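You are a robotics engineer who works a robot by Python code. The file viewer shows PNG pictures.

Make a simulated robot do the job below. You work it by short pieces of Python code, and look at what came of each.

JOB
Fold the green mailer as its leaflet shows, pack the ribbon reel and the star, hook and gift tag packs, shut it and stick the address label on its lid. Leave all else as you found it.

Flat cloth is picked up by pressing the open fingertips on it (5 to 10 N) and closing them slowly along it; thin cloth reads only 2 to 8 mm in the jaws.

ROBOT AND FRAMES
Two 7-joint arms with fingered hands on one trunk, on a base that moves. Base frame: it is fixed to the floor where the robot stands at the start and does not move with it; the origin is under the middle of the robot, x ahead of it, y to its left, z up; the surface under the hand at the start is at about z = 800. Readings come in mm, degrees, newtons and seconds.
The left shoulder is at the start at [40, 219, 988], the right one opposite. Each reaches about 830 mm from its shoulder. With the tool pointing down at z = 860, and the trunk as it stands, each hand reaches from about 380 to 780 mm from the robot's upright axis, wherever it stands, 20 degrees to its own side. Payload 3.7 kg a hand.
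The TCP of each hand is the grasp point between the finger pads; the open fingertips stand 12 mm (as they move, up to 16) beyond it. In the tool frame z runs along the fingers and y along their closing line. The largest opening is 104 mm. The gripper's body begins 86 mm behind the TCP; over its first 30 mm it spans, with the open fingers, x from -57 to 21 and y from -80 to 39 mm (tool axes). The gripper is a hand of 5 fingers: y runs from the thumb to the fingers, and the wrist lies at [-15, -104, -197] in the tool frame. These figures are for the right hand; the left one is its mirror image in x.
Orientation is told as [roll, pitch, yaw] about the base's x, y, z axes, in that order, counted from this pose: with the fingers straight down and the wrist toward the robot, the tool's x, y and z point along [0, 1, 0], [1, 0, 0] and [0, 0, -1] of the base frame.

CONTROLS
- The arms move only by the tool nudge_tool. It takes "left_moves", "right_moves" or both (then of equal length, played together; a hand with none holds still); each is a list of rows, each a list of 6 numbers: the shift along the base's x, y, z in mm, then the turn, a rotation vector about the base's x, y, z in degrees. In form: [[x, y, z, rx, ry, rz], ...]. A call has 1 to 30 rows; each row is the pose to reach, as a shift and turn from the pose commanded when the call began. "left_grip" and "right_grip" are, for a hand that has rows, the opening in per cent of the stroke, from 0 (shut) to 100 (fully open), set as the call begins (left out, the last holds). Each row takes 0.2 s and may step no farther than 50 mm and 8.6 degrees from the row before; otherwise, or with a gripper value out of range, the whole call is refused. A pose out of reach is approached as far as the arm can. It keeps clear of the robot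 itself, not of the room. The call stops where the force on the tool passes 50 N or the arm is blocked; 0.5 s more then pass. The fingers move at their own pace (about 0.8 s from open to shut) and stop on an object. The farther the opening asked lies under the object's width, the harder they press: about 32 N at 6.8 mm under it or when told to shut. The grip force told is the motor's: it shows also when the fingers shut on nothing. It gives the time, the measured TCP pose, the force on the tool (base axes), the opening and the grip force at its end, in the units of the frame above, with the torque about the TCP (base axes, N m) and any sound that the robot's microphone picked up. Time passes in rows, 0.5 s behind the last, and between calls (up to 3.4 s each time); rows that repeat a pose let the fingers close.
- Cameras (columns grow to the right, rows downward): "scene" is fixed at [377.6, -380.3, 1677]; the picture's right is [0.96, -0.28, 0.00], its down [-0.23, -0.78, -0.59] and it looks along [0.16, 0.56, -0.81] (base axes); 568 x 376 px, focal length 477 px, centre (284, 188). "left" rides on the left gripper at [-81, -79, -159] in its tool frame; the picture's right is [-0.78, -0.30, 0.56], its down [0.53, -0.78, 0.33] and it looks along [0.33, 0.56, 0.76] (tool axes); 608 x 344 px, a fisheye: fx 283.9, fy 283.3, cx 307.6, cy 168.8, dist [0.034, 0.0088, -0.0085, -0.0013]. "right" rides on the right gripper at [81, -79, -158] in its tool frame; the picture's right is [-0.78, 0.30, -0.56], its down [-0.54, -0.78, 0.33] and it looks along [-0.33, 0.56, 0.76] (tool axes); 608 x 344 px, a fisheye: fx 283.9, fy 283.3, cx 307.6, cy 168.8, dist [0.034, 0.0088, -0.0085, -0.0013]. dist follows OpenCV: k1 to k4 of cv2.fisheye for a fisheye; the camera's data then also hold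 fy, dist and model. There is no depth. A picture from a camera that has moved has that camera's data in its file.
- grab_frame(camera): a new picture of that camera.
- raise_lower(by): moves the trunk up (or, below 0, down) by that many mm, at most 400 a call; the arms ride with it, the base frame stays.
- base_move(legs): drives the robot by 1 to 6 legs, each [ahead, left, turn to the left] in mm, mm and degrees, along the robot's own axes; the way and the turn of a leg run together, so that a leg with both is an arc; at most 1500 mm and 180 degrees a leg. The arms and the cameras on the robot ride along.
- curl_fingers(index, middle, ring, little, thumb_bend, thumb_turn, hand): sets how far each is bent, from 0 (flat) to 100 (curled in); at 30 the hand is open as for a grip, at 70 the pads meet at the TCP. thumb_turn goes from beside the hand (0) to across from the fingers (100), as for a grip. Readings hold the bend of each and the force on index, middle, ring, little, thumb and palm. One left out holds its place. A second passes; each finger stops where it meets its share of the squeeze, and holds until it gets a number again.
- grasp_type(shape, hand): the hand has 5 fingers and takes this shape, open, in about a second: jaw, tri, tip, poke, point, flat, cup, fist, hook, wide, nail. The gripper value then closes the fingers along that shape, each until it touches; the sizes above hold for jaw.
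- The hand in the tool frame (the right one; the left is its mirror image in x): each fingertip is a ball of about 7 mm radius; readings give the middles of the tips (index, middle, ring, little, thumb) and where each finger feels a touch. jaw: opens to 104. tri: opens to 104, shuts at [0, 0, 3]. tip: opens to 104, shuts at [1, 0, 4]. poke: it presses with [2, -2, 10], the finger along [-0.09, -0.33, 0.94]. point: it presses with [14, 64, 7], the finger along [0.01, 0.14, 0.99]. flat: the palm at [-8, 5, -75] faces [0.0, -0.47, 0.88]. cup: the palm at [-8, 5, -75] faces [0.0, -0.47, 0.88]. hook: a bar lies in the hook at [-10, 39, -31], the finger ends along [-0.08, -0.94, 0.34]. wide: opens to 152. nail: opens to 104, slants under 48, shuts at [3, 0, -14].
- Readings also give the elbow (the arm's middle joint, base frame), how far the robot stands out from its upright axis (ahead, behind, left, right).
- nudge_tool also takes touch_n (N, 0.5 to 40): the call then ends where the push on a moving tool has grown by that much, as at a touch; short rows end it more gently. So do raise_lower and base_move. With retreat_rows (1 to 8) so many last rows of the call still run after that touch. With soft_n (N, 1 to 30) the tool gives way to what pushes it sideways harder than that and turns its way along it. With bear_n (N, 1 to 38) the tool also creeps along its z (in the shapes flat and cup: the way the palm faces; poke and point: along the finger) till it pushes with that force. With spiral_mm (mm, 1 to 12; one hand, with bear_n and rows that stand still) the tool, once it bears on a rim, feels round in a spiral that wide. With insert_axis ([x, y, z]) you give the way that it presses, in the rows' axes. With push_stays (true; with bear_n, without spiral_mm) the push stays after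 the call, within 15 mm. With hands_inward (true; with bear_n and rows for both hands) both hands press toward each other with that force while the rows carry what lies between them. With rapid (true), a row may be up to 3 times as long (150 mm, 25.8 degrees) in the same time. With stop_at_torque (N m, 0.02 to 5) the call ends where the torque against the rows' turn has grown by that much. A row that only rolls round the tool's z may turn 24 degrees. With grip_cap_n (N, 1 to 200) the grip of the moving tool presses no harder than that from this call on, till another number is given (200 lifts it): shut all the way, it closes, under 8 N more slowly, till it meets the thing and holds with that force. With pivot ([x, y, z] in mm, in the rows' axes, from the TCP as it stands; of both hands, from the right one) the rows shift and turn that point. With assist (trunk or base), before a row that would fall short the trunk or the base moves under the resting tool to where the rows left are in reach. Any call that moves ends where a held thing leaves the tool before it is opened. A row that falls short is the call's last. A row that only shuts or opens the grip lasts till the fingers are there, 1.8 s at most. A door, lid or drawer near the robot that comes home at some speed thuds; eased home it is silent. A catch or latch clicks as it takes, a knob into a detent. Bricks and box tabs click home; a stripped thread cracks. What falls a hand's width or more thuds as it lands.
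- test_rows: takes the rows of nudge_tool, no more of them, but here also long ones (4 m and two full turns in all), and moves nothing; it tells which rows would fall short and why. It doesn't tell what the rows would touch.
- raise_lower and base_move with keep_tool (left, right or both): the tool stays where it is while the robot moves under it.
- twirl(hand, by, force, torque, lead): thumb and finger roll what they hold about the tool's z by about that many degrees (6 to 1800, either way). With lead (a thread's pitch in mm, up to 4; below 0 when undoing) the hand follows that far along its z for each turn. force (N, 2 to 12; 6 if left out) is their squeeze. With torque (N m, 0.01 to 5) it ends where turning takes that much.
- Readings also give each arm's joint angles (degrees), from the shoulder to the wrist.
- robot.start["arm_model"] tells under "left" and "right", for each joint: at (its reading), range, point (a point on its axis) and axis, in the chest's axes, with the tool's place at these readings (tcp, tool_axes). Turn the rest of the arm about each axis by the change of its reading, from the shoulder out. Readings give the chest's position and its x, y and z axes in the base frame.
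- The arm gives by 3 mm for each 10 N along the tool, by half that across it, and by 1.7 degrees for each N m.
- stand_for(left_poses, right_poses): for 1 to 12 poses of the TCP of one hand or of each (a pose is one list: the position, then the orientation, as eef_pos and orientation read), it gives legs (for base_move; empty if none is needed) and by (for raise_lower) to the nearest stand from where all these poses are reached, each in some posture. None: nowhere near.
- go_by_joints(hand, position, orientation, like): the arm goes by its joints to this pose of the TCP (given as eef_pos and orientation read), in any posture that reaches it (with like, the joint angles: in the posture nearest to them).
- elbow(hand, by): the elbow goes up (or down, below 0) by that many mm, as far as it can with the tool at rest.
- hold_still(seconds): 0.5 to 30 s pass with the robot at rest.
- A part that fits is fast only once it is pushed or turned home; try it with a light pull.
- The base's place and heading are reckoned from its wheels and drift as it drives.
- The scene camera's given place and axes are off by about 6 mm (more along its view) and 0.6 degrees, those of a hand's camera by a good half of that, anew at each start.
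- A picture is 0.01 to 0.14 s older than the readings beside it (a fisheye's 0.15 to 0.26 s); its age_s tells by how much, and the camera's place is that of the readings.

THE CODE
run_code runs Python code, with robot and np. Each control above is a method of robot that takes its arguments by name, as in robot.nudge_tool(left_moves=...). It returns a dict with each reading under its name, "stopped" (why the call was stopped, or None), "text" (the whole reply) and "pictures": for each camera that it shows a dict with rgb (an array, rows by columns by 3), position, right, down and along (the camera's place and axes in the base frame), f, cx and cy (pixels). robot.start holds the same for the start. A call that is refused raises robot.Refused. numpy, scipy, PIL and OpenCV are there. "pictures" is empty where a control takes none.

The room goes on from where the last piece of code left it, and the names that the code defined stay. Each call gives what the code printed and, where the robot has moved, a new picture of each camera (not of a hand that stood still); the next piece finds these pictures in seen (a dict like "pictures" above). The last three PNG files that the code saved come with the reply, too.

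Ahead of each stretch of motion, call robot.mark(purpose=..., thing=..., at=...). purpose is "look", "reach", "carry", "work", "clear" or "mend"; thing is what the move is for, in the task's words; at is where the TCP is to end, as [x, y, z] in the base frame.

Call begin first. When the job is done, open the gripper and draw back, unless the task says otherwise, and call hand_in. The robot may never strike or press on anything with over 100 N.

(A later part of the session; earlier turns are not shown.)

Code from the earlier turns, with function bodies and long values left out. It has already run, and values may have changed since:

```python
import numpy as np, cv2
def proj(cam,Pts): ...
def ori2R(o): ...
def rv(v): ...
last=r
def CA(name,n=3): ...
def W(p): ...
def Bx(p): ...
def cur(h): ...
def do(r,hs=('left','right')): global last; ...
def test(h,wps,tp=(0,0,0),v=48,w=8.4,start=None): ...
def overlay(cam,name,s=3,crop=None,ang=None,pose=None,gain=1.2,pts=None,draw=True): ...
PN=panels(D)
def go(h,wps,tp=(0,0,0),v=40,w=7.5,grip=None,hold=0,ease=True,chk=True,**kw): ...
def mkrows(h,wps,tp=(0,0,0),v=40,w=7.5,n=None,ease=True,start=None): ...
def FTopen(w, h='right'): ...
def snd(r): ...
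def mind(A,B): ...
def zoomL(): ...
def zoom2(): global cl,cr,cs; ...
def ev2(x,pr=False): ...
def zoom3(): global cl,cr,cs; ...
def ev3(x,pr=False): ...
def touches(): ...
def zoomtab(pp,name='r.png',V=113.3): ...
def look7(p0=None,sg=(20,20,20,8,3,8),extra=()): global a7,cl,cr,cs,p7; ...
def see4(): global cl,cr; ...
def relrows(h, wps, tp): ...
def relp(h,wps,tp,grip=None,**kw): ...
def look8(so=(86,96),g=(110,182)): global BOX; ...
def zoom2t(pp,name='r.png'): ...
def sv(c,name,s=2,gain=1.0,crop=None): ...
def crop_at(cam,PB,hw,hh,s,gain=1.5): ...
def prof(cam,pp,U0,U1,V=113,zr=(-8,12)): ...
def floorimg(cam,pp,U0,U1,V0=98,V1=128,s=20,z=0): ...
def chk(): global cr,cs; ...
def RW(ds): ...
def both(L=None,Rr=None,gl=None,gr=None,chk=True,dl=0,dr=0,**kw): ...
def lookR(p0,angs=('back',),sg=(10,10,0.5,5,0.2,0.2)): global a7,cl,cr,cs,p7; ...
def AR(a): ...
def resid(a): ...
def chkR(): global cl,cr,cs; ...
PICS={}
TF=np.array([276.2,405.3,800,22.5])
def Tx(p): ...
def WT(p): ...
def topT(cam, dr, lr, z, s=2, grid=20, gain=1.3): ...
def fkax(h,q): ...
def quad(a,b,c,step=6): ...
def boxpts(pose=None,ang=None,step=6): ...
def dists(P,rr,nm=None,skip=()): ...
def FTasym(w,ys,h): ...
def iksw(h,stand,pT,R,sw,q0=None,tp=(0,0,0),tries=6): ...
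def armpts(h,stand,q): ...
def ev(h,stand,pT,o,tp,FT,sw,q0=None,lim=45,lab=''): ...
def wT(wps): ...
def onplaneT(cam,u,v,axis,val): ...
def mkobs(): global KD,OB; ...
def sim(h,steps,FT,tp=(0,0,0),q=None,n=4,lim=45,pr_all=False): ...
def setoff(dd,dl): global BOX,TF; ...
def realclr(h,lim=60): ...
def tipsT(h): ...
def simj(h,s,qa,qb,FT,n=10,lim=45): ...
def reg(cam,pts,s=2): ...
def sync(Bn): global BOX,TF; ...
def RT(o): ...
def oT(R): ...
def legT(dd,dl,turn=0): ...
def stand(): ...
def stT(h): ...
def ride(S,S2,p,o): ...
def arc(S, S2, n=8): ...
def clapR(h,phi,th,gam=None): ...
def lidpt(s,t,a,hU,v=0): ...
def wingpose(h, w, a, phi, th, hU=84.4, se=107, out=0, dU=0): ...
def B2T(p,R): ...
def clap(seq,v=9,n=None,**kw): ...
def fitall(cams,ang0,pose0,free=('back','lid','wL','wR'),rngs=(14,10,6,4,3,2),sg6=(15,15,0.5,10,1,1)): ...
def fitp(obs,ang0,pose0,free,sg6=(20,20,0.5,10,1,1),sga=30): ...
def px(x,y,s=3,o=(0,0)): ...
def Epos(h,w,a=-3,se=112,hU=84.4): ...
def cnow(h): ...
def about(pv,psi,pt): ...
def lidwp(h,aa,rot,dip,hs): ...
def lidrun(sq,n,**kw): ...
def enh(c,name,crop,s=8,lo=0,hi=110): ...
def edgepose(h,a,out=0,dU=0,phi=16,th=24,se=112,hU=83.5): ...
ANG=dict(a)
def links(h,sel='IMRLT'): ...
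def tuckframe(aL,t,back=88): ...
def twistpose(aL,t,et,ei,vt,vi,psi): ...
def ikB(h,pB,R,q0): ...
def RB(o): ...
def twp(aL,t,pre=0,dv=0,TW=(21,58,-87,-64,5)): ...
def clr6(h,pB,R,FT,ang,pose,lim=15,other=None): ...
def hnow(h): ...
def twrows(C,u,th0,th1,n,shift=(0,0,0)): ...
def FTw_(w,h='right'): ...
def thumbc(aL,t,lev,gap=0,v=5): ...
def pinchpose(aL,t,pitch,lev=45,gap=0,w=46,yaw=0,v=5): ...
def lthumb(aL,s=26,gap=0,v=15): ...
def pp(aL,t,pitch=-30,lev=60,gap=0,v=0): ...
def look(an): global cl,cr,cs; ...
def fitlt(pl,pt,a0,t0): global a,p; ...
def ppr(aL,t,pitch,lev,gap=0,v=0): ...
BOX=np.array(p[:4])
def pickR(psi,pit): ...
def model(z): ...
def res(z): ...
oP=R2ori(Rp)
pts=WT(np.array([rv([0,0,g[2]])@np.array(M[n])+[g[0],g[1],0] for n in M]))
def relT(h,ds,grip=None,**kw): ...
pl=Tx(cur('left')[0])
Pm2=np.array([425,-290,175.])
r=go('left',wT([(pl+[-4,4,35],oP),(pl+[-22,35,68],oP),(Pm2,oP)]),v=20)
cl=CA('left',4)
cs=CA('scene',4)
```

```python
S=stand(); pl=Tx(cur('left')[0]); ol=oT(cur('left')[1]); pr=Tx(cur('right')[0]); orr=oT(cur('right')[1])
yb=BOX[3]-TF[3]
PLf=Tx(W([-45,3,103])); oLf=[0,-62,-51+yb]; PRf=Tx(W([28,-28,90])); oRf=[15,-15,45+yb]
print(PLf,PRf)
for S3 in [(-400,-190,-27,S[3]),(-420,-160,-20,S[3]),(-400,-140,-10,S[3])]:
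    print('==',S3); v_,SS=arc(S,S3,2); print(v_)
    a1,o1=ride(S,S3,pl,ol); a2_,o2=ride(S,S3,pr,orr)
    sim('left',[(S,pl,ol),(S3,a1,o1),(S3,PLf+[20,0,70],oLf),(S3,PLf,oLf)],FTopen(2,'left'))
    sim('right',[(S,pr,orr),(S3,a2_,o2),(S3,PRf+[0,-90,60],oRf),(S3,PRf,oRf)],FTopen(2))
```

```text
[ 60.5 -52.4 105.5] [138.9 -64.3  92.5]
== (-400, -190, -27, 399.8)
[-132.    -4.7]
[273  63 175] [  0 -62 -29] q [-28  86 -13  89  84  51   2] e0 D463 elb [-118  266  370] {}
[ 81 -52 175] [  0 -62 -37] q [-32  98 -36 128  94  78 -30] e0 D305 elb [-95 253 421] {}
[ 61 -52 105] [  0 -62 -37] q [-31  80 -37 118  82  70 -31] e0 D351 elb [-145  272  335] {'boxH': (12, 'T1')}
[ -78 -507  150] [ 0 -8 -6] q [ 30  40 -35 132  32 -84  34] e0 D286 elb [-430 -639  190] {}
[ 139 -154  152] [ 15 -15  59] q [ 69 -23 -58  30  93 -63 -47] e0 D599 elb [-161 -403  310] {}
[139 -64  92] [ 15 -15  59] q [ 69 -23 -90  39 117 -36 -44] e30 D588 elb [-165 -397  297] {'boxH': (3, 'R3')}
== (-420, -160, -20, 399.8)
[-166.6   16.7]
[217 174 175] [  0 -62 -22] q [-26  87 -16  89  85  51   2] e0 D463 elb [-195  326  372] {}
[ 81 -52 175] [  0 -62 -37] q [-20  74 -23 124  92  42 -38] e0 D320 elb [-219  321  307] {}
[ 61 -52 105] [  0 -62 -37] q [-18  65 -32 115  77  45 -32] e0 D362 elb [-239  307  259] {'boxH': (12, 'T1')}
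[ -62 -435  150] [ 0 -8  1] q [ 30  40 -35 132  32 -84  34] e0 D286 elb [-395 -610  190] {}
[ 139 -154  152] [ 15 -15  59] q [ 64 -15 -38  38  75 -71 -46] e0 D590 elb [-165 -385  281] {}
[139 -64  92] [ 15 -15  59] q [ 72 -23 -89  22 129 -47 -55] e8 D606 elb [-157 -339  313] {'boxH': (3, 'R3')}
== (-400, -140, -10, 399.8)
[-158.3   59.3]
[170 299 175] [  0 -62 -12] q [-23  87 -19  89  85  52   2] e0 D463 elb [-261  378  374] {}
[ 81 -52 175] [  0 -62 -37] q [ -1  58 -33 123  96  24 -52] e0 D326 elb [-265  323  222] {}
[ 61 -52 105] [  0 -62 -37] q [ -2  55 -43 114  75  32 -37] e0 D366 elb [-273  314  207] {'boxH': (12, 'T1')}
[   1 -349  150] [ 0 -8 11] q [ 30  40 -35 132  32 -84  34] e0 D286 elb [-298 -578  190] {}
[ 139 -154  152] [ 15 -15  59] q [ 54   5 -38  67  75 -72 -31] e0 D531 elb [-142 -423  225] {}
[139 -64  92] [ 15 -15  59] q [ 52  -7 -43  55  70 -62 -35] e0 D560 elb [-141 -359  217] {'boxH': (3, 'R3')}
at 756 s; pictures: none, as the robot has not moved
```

```python
S3=(-365,-150,-20,S[3]); v_,SS=arc(S,S3,4); print(v_)
oRf=[12,-28,28+yb]
sim('left',[(s_,*ride(S,s_,pl,ol)) for s_ in SS]+[(S3,PLf+[20,0,70],oLf),(S3,PLf,oLf)],FTopen(2,'left'),lim=70)
sim('right',[(s_,*ride(S,s_,pr,orr)) for s_ in SS]+[(S3,PRf+[0,-90,60],oRf),(S3,PRf,oRf)],FTopen(2),lim=70)
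robot.mark(purpose='carry',thing='address label',at=WT(PLf).round().tolist())
r=do(robot.base_move(legs=[[round(v_[0],1),round(v_[1],1),round(S3[2]-S[2],1)]])); stT('left'); stT('right'); snd(r); touches()
cl=CA('left',4); cr=CA('right',4); cs=CA('scene',4); PICS['l18']=cl
sv(cl,'l.png',2,1.4); sv(cr,'r.png',2,1.3); sv(cs,'s.png',3,1.2,(60,0,400,220))
```

```text
[-126.6   56.8]
[ 410 -166  175] [  0 -62 -44] q [-29  86 -12  89  84  50   2] e0 D463 elb [ 84 132 369] {}
[379 -44 175] [  0 -62 -37] q [-29  86 -12  89  84  50   2] e0 D463 elb [ 18 210 369] {'boxA': (67, 'wr')}
[333  73 175] [  0 -62 -29] q [-29  86 -12  89  84  50   2] e0 D463 elb [-58 279 369] {'boxA': (64, 'wr'), 'trayA': (68, 'wr')}
[272 184 175] [  0 -62 -22] q [-29  86 -12  89  84  50   2] e0 D463 elb [-142  337  369] {'trayA': (64, 'wr')}
[ 81 -52 175] [  0 -62 -37] q [-26  77 -27 132  92  51 -45] e0 D284 elb [-168  336  319] {'trayA': (65, 'wr')}
[ 61 -52 105] [  0 -62 -37] q [-24  66 -35 122  77  51 -40] e0 D333 elb [-197  323  265] {'boxH': (12, 'T1')}
[ -78 -625  150] [  0  -8 -21] q [ 30  40 -35 132  32 -84  34] e0 D286 elb [-452 -661  190] {}
[ -45 -561  150] [  0  -8 -13] q [ 30  40 -35 132  32 -84  34] e0 D286 elb [-412 -645  190] {}
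[ -22 -495  150] [ 0 -8 -6] q [ 30  40 -35 132  32 -84  34] e0 D286 elb [-375 -625  190] {}
[  -7 -425  150] [ 0 -8  1] q [ 30  40 -35 132  32 -84  34] e0 D286 elb [-340 -600  190] {}
[ 139 -154  152] [ 12 -28  42] q [ 43   5 -49  88  60 -50 -12] e0 D468 elb [-196 -460  177] {}
[139 -64  92] [ 12 -28  42] q [ 38  -6 -55  76  51 -40 -13] e0 D506 elb [-195 -393  162] {'boxH': (3, 'T3')}
t 758.7 stopped: None | chest z 1199.9 base [0.6, 129.0, 3.8]
  left tcpB [221.4 172.2 172.6] oB [ -0.2 -62.2 -36.8] FB [-0.7  0.3 -0.7] w 0.0 ff [5.9, 4.0, 0.0, 0.0, 10.0, 0.0] q [-32  88 -12  90  87  53   1] elb [-131.  426.  376.]
  right tcpB [-204.8 -343.2  147.8] oB [ -0.3  -7.8 -13.5] FB [-0.   0.8  1.3] w 4.6 ff [0.0, 0.0, 0.1, 0.1, 0.0, 0.0] q [ 29  40 -35 133  32 -84  34] elb [-576. -428.  187.]
  >> left_touch [[-7.4, -2.0, 2.9], [8.8, -2.8, 1.0], None, None, [-2.0, -3.1, 3.6]]
left T [276.6 177.6 175.1] [ -0.2 -62.2 -22.4] elb [-128.  336.  379.] base [-367. -150.] -20.7 chest 399.9000000000001
right T [  -8.3 -427.4  150.3] [-0.3 -7.8  0.9] elb [-347. -601.  190.] base [-367. -150.] -20.7 chest 399.9000000000001
SOUND: [] []
left touch [[218.3, 165.3, 169.5], [226.4, 179.5, 169.7], None, None, [221.6, 169.5, 168.2]]
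at 759 s; pictures: scene, right, left, l.png, r.png, s.png
```

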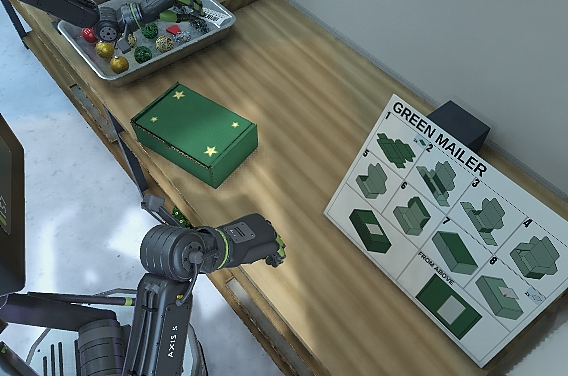

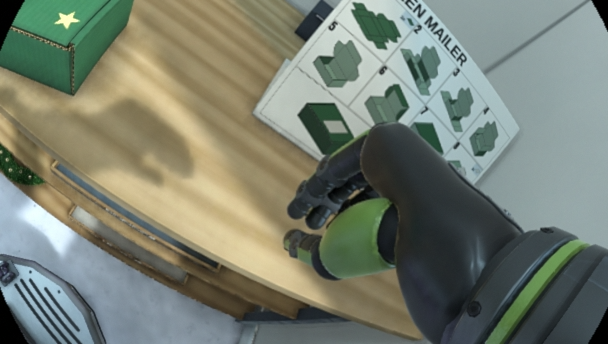

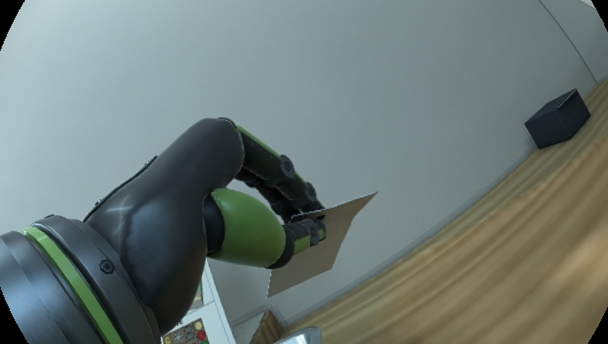

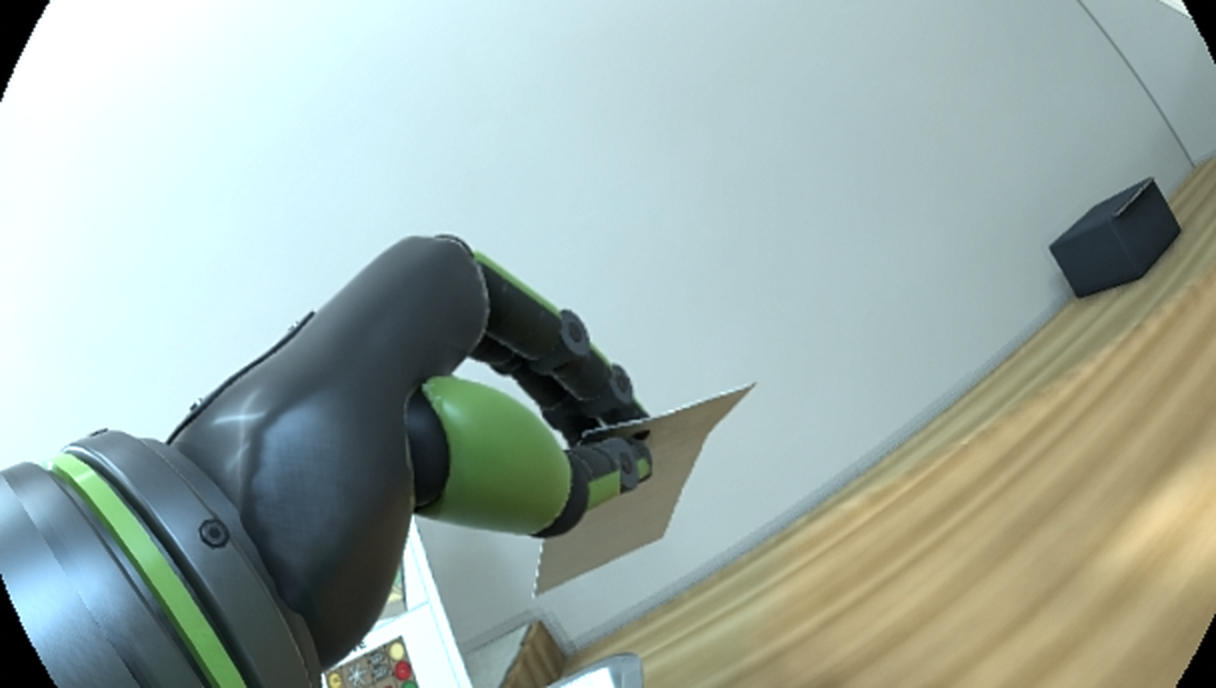

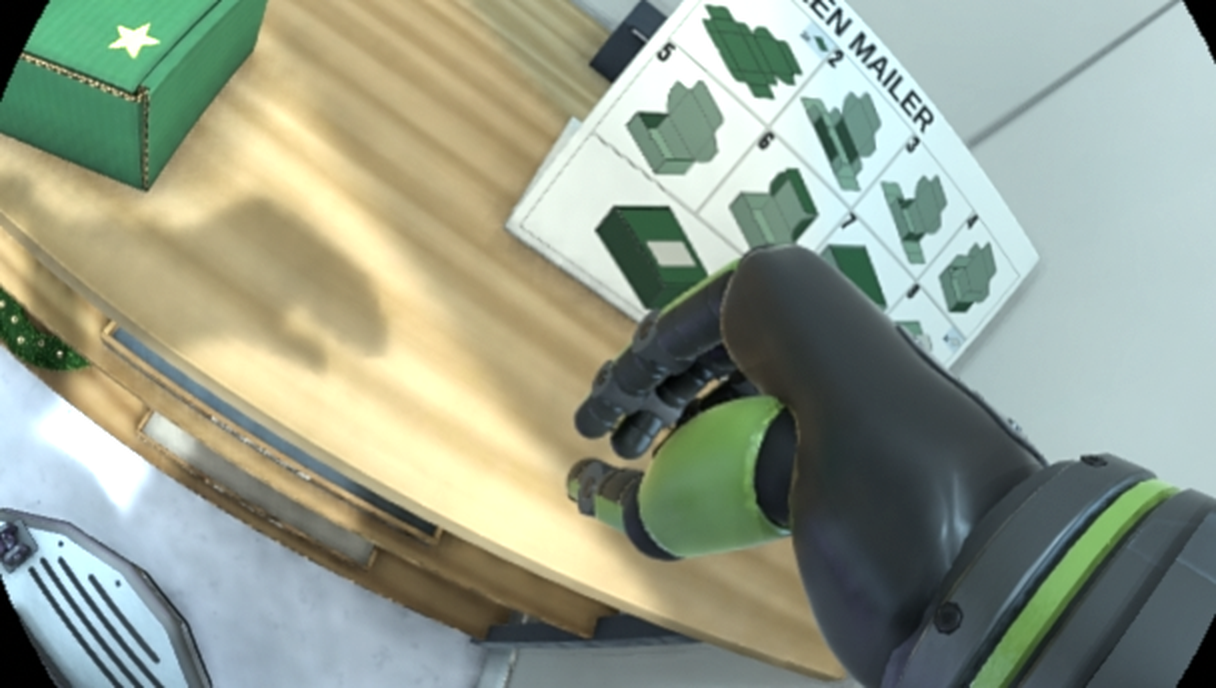

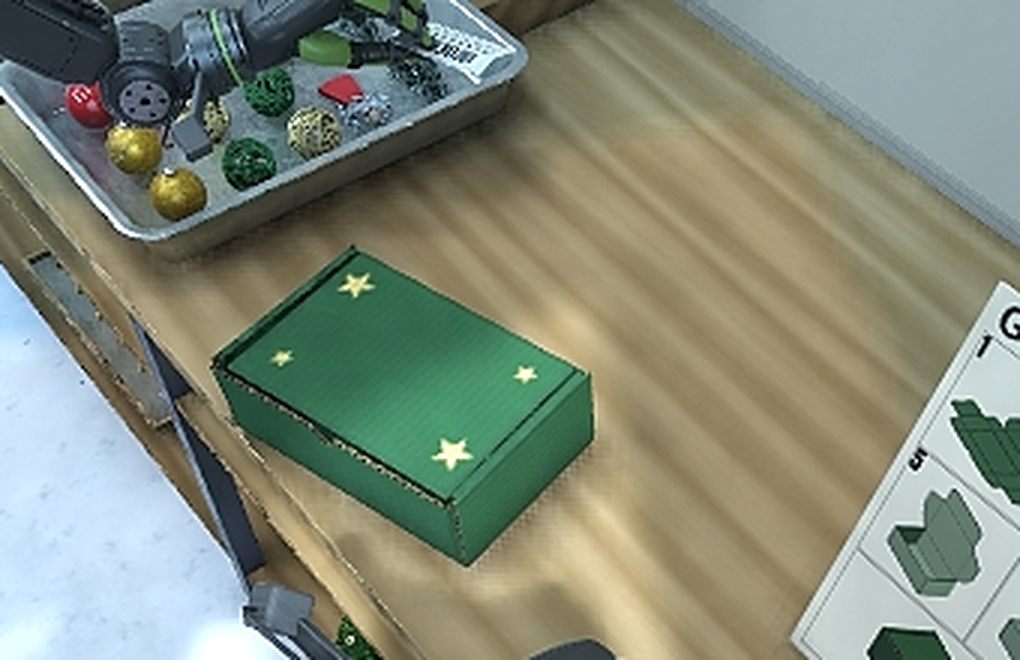

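```python
import inspect
cs=CA('scene',3); cr=CA('right',3); cl=CA('left',3)
sv(cs,'s.png',2); sv(cr,'r.png',2); sv(cl,'l.png',2)
print(BOX,ANG)
```

```text
[386.3 420.9 802.5  38.9] {'front': 85.53750972197987, 'back': 89.58428015013591, 'wR': 90, 'lid': 95.00509317143083, 'ebR': 90, 'ebL': 90, 'efR': 90, 'wL': 90, 'efL': 90, 'soL': 90, 'ssL': 88, 'siL': 92, 'soR': 90, 'ssR': 90, 'siR': 90, 'tuck': 85}
at 759 s; pictures: s.png, r.png, l.png
```

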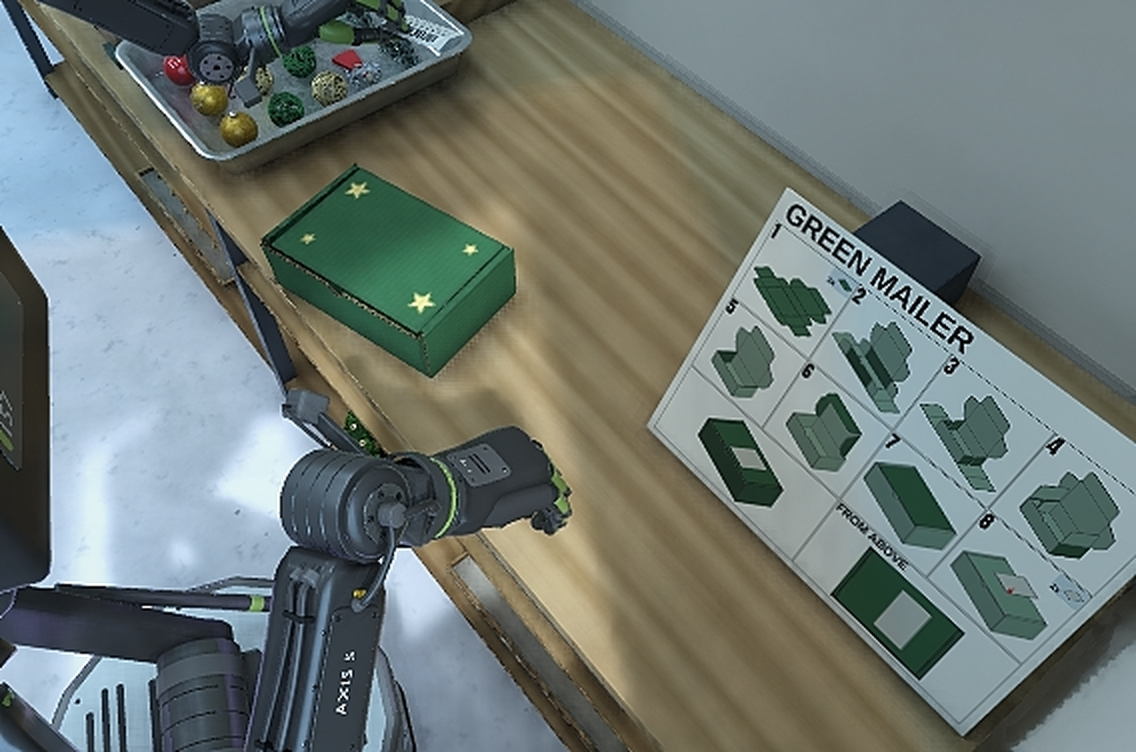

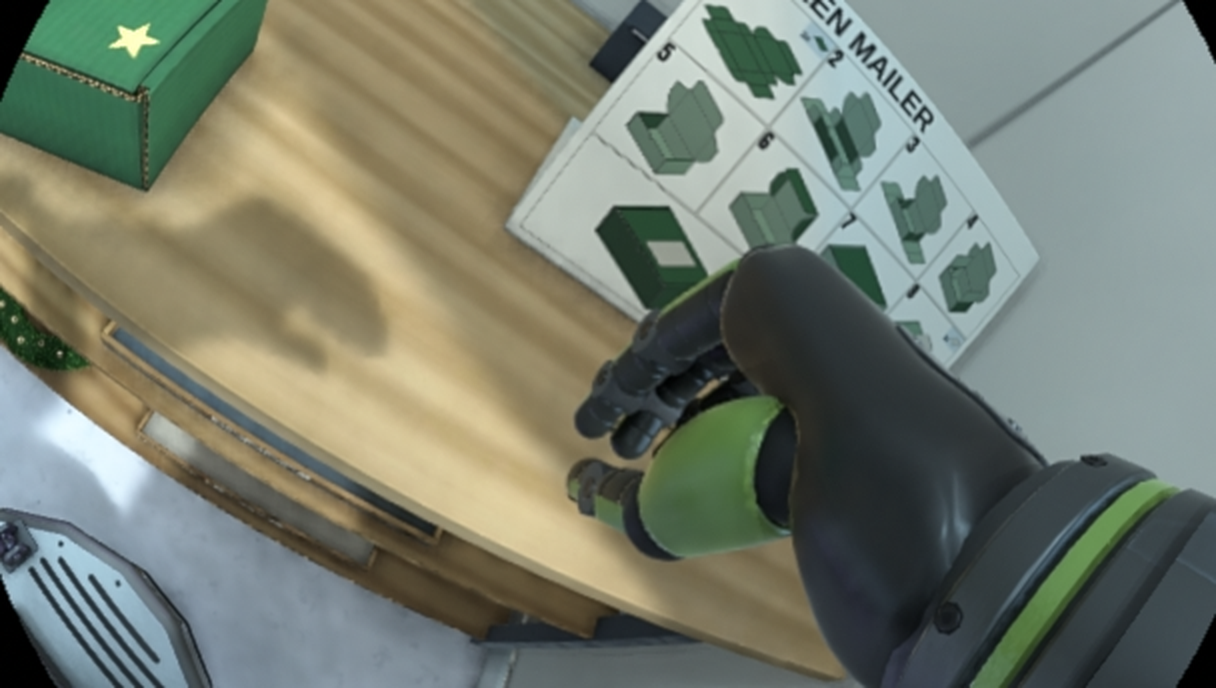

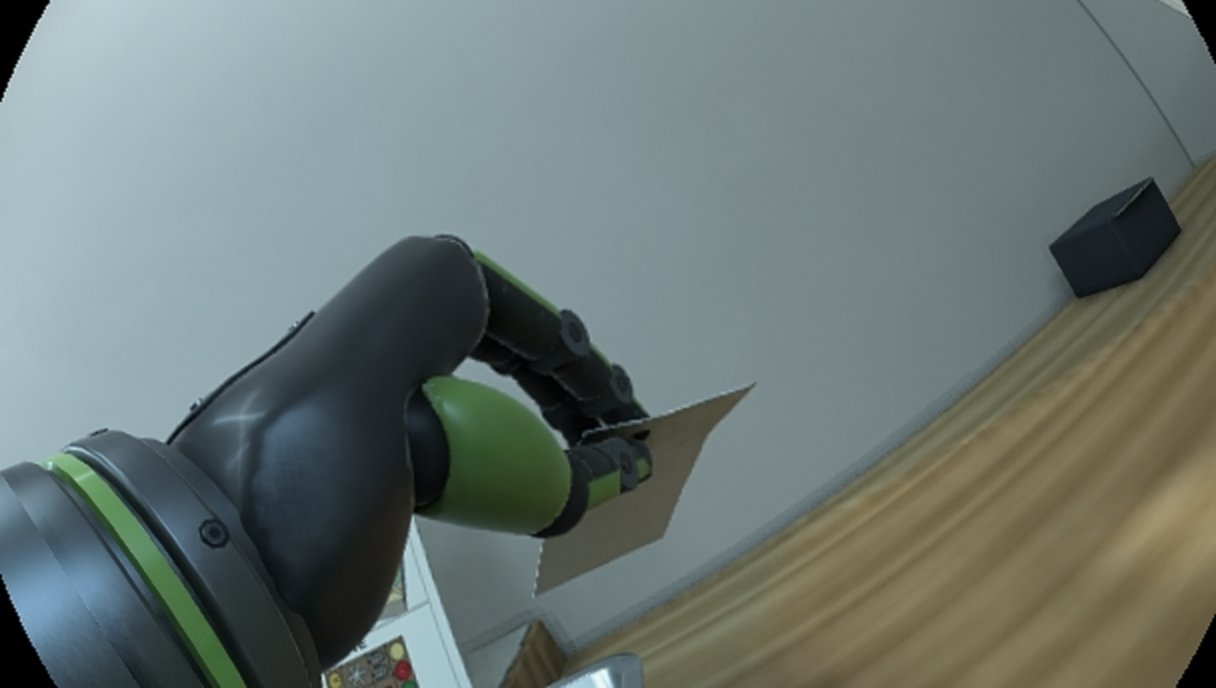

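```python
overlay(cr,'r.png',6,crop=(0,0,180,130))
overlay(cs,'s.png',5,crop=(110,60,290,210))
sv(cs,'s2.png',6,1.3,crop=(150,0,260,60))
print({k:(v[0],v[3]) for k,v in PN.items()})
print(PLf,oLf,PRf,oRf)
```

```text
{'base': (None, [(-77.78210102115234, -120.80985766744041), (-77.78210102115234, 120.80985766744041), (77.78210102115234, 120.80985766744041), (77.78210102115234, -120.80985766744041)]), 'front': ('base', [(-77.78210102115234, -117.69130888241607), (-154.59105314171052, -117.69130888241607), (-154.59105314171052, -12), (-154.59105314171052, 12), (-154.59105314171052, 117.69130888241607), (-77.78210102115234, 117.69130888241607)]), 'back': ('base', [(77.78210102115234, -117.69130888241607), (154.81626954732275, -117.69130888241607), (154.81626954732275, 117.69130888241607), (77.78210102115234, 117.69130888241607)]), 'lid': ('back', [(154.81626954732275, -109.77109021853494), (306.7664333842038, -109.77109021853494), (306.7664333842038, 109.77109021853494), (154.81626954732275, 109.77109021853494)]), 'tuck': ('lid', [(306.7664333842038, -105.19325113315512), (357.99230555447025, -105.19325113315512), (371.99230555447025, -99.19325113315512), (377.99230555447025, -85.19325113315512), (377.99230555447025, 85.19325113315512), (371.99230555447025, 99.19325113315512), (357.99230555447025, 105.19325113315512), (306.7664333842038, 105.19325113315512)]), 'efL': ('front', [(-80.78210102115234, 117.69130888241607), (-80.78210102115234, 191.0350256184325), (-136.59105314171052, 191.0350256184325), (-150.59105314171052, 167.0350256184325), (-152.59105314171052, 117.69130888241607)]), 'ebL': ('back', [(80.78210102115234, 117.69130888241607), (80.78210102115234, 191.0350256184325), (136.81626954732275, 191.0350256184325), (150.81626954732275, 167.0350256184325), (152.81626954732275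, 117.69130888241607)]), 'wL': ('lid', [(156.81626954732275, 109.77109021853494), (159.81626954732275, 121.77109021853494), (168.81626954732275, 136.77109021853494), (183.81626954732275, 152.77109021853494), (203.81626954732275, 168.77109021853494), (221.81626954732275, 177.5946362066869), (276.7664333842038, 177.5946362066869), (299.7664333842038, 109.77109021853494)]), 'soL': ('base', [(-77.78210102115234, 120.80985766744041), (-77.78210102115234, 197.5), (77.78210102115234, 197.5), (77.78210102115234, 120.80985766744041)]), 'ssL': ('soL', [(-74.78210102115234, 197.5), (-74.78210102115234, 206.0), (74.78210102115234, 206.0), (74.78210102115234, 197.5)]), 'siL': ('ssL', [(-74.28210102115234, 206.0), (-71.78210102115234, 279.80587751085983), (-20, 279.80587751085983), (20, 279.80587751085983), (71.78210102115234, 279.80587751085983), (74.28210102115234, 206.0)]), 'efR': ('front', [(-80.78210102115234, -117.69130888241607), (-80.78210102115234, -191.0350256184325), (-136.59105314171052, -191.0350256184325), (-150.59105314171052, -167.0350256184325), (-152.59105314171052, -117.69130888241607)]), 'ebR': ('back', [(80.78210102115234, -117.69130888241607), (80.78210102115234, -191.0350256184325), (136.81626954732275, -191.0350256184325), (150.81626954732275, -167.0350256184325), (152.81626954732275, -117.69130888241607)]), 'wR': ('lid', [(156.81626954732275, -109.77109021853494), (159.81626954732275, -121.77109021853494), (168.81626954732275, -136.77109021853494), (183.81626954732275, -152.77109021853494), (203.81626954732275, -168.77109021853494), (221.81626954732275, -177.5946362066869), (276.7664333842038, -177.5946362066869), (299.7664333842038, -109.77109021853494)]), 'soR': ('base', [(-77.78210102115234, -120.80985766744041), (-77.78210102115234, -197.5), (77.78210102115234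, -197.5), (77.78210102115234, -120.80985766744041)]), 'ssR': ('soR', [(-74.78210102115234, -197.5), (-74.78210102115234, -206.0), (74.78210102115234, -206.0), (74.78210102115234, -197.5)]), 'siR': ('ssR', [(-74.28210102115234, -206.0), (-71.78210102115234, -279.80587751085983), (-20, -279.80587751085983), (20, -279.80587751085983), (71.78210102115234, -279.80587751085983), (74.28210102115234, -206.0)])}
[ 60.5 -52.4 105.5] [0, -62, np.float64(-36.622585928808036)] [138.9 -64.3  92.5] [12, -28, np.float64(42.377414071191964)]
at 759 s; pictures: r.png, s.png, s2.png
```

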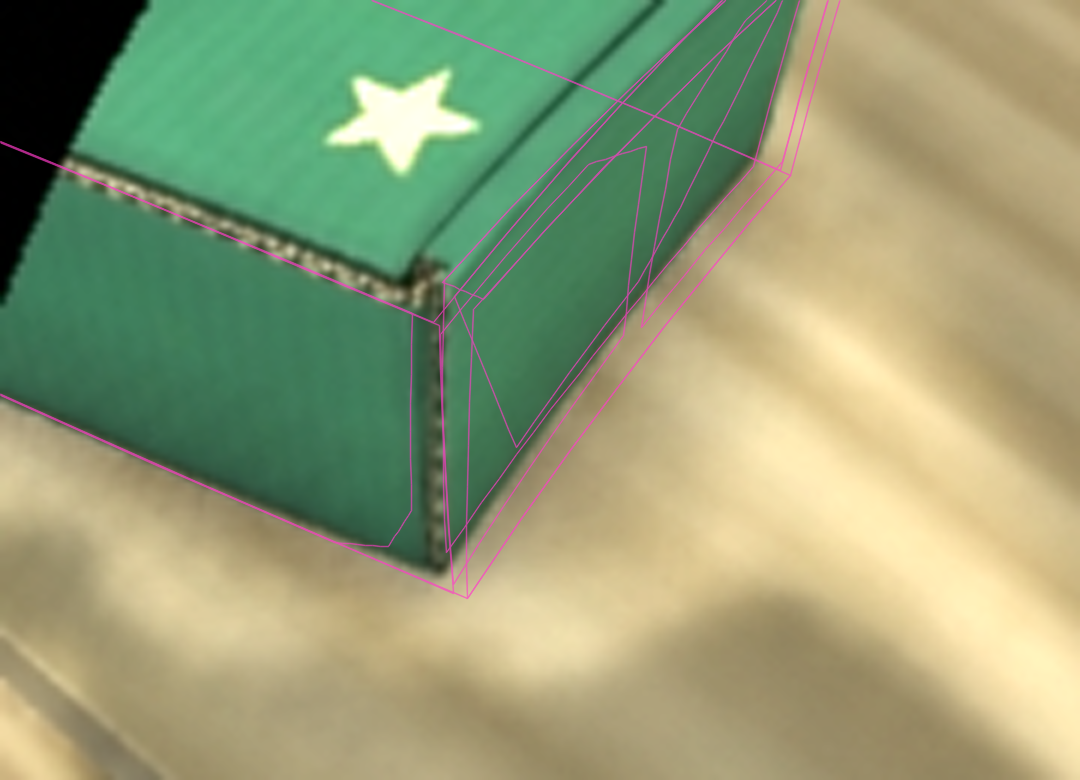

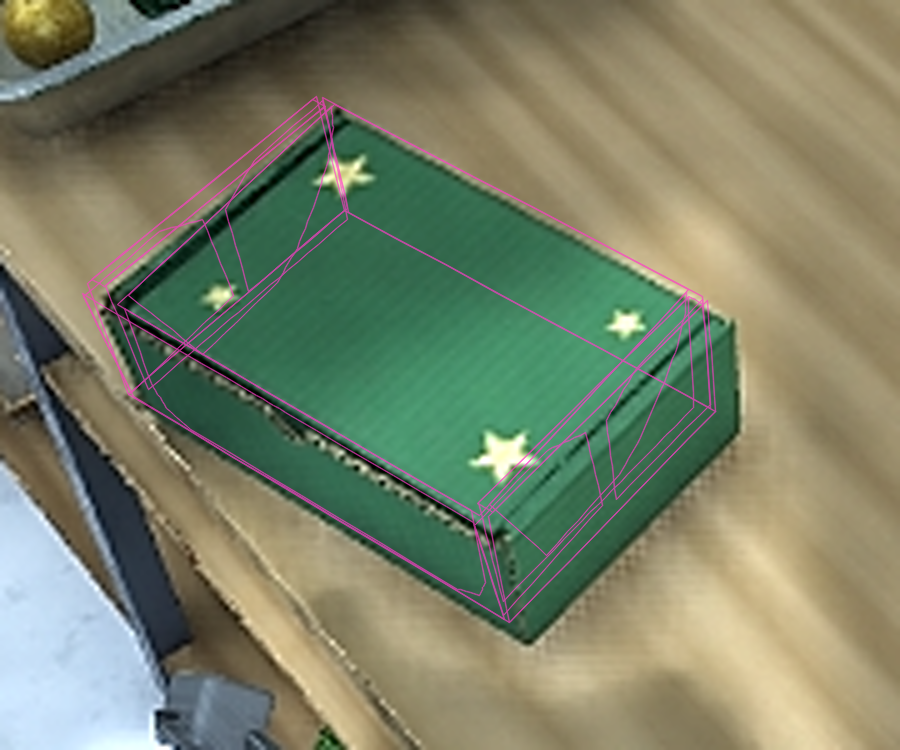

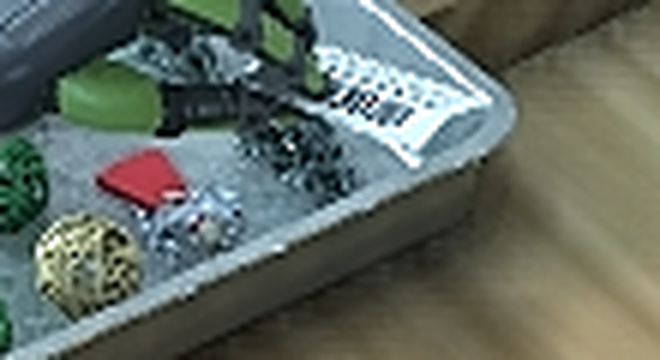

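```python
o=[(cr,'soR',(-80,-199),px(443,272,6)),(cr,'base',(-80,-122),px(442,576,6)),(cr,'base',(80,-122),px(756,160,6))]
a_,p_=fitp(o,ANG,np.r_[BOX,0,0],[],sg6=(20,20,1,1.5,.1,.1))
print(p_)
print(last['right_fingertips'],last['left_fingertips'])
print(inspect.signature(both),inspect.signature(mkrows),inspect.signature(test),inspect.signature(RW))
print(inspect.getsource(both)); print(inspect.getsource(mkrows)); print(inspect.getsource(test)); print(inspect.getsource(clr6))
def camat(h,pB,o):
    c0=cr if h=='right' else cl; p0,R0=cur(h)
    R=rv([0,0,BOX[3]])@ori2R(o); p=W(pB); c=dict(c0)
    c['position']=p+R@R0.T@(c0['position']-p0)
    for k in('right','down','along'): c[k]=R@R0.T@c0[k]
    return c
L4=np.array([[58,18,100],[58,-58,100],[-30,-58,170],[-30,18,180]]);B4=np.array([[80,124,78],[80,-124,78],[-80,-124,78],[-80,124,78]])
for pB,o in [((30,-150,150),(12,-28,28)),((40,-150,130),(12,-28,28)),((60,-140,130),(12,-28,28)),((60,-120,120),(12,-20,20))]:
    c=camat('right',pB,o); print(pB,o,Bx(c['position']).round(),proj(c,W(L4)).round().tolist(),proj(c,W(B4)).round().tolist())
```

```text
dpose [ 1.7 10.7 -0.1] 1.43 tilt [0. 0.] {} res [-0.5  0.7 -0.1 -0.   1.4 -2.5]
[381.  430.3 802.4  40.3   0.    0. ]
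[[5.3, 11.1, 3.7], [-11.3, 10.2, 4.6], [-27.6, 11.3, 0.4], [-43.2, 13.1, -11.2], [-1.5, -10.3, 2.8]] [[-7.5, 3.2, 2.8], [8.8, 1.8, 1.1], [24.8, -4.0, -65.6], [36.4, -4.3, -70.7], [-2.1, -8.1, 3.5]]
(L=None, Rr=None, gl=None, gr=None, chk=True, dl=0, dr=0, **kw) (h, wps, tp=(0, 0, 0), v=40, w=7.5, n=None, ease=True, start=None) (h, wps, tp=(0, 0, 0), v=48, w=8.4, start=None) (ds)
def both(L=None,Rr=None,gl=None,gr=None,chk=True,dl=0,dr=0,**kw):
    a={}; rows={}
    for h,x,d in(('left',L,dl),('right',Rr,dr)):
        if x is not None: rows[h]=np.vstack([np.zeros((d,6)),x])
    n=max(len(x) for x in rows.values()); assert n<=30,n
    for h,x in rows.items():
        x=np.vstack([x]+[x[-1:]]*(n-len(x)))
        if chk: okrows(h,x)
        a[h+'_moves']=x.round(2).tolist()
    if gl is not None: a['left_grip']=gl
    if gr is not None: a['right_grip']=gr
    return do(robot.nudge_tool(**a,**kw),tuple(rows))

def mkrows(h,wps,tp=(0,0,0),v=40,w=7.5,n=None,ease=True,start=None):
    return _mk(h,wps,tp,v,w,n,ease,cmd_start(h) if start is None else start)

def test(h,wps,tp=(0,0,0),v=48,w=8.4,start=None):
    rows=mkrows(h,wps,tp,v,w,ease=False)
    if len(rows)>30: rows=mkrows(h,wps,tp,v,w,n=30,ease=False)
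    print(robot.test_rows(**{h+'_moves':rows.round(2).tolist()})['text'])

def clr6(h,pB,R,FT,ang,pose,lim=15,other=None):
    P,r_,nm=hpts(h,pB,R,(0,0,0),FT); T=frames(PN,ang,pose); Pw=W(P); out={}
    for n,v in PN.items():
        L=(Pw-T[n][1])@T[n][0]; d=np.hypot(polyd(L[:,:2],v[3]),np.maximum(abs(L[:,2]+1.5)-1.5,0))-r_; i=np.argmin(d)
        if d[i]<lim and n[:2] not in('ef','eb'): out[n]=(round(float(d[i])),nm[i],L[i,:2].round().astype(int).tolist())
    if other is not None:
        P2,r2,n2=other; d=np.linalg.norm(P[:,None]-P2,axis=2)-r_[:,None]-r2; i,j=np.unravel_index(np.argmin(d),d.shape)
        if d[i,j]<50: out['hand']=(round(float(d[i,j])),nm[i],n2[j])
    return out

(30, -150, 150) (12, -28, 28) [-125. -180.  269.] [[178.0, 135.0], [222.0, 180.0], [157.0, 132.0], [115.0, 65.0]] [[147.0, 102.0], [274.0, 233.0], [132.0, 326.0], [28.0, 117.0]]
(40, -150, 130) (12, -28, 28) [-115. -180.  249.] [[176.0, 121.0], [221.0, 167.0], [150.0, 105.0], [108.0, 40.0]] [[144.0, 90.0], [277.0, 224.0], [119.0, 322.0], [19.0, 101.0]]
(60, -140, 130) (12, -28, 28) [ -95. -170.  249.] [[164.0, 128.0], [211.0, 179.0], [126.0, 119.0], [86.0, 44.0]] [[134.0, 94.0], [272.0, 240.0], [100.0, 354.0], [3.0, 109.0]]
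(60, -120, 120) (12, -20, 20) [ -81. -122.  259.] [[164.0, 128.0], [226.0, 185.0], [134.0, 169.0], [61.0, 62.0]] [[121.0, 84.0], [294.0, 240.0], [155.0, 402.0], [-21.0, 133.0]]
at 759 s; pictures: none, as the robot has not moved
```

```python
BOXold=BOX.copy(); BOX=np.array(p_[:4]); BOX[2]=802.5
pL=np.array([-20,3,182.]); oL=[0,-62,-51]; pR=np.array([40,-150,135.]); oR=[12,-28,28]
test('left',[(pL,oL)]); test('right',[(pR,oR)])
robot.mark(purpose='carry',thing='address label to the lid of the green mailer',at=W(pL).round().tolist())
n=14
r=both(mkrows('left',[(pL,oL)],n=n),mkrows('right',[(pR,oR)],n=n))
cs=CA('scene',3); cr=CA('right',3); cl=CA('left',3)
sv(cs,'s.png',5,1.1,crop=(90,30,300,210)); sv(cr,'r.png',3,1,crop=(0,0,400,344)); sv(cl,'l.png',2)
```

```text
every row is in reach
left fingertips at the last pose, as now bent (base frame): [[366.0, 412.0, 985.0], [367.0, 428.0, 985.0], [310.0, 455.0, 1011.0], [306.0, 468.0, 1013.0], [362.0, 418.0, 976.0]]
every row is in reach
right fingertips at the last pose, as now bent (base frame): [[506.0, 352.0, 940.0], [522.0, 347.0, 936.0], [538.0, 341.0, 937.0], [554.0, 333.0, 946.0], [505.0, 332.0, 929.0]]
t 762.7 stopped: None | chest z 1200.5 base [0.5, 129.0, 3.8]
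  left tcpB [-20.4   3.1 182. ] oB [  0.  -62.  -50.9] FB [ 0.4 -0.3 -0.5] w 0.0 ff [5.3, 4.2, 0.0, 0.0, 9.4, 0.0] q [-33  84 -24 135  94  60 -44] elb [-141.  428.  353.]
  right tcpB [  37.6 -151.4  134.1] oB [ 12.2 -28.1  27.8] FB [ 0.6 -0.8  0.3] w 4.6 ff [0.0, 0.1, 0.1, 0.0, 0.0, 0.0] q [ 48   2 -49  73  72 -47 -26] elb [-384. -330.  196.]
  >> left_touch [[-8.2, -2.5, 3.3], [9.0, -3.0, 1.6], None, None, [-1.4, -2.5, 2.8]]
  >> left joints allow a turn about the tool's z of [150.0, -40.0]
  >> right joints allow a turn about the tool's z of [70.0, -60.0]
at 763 s; pictures: scene, right, left, s.png, r.png, l.png
```

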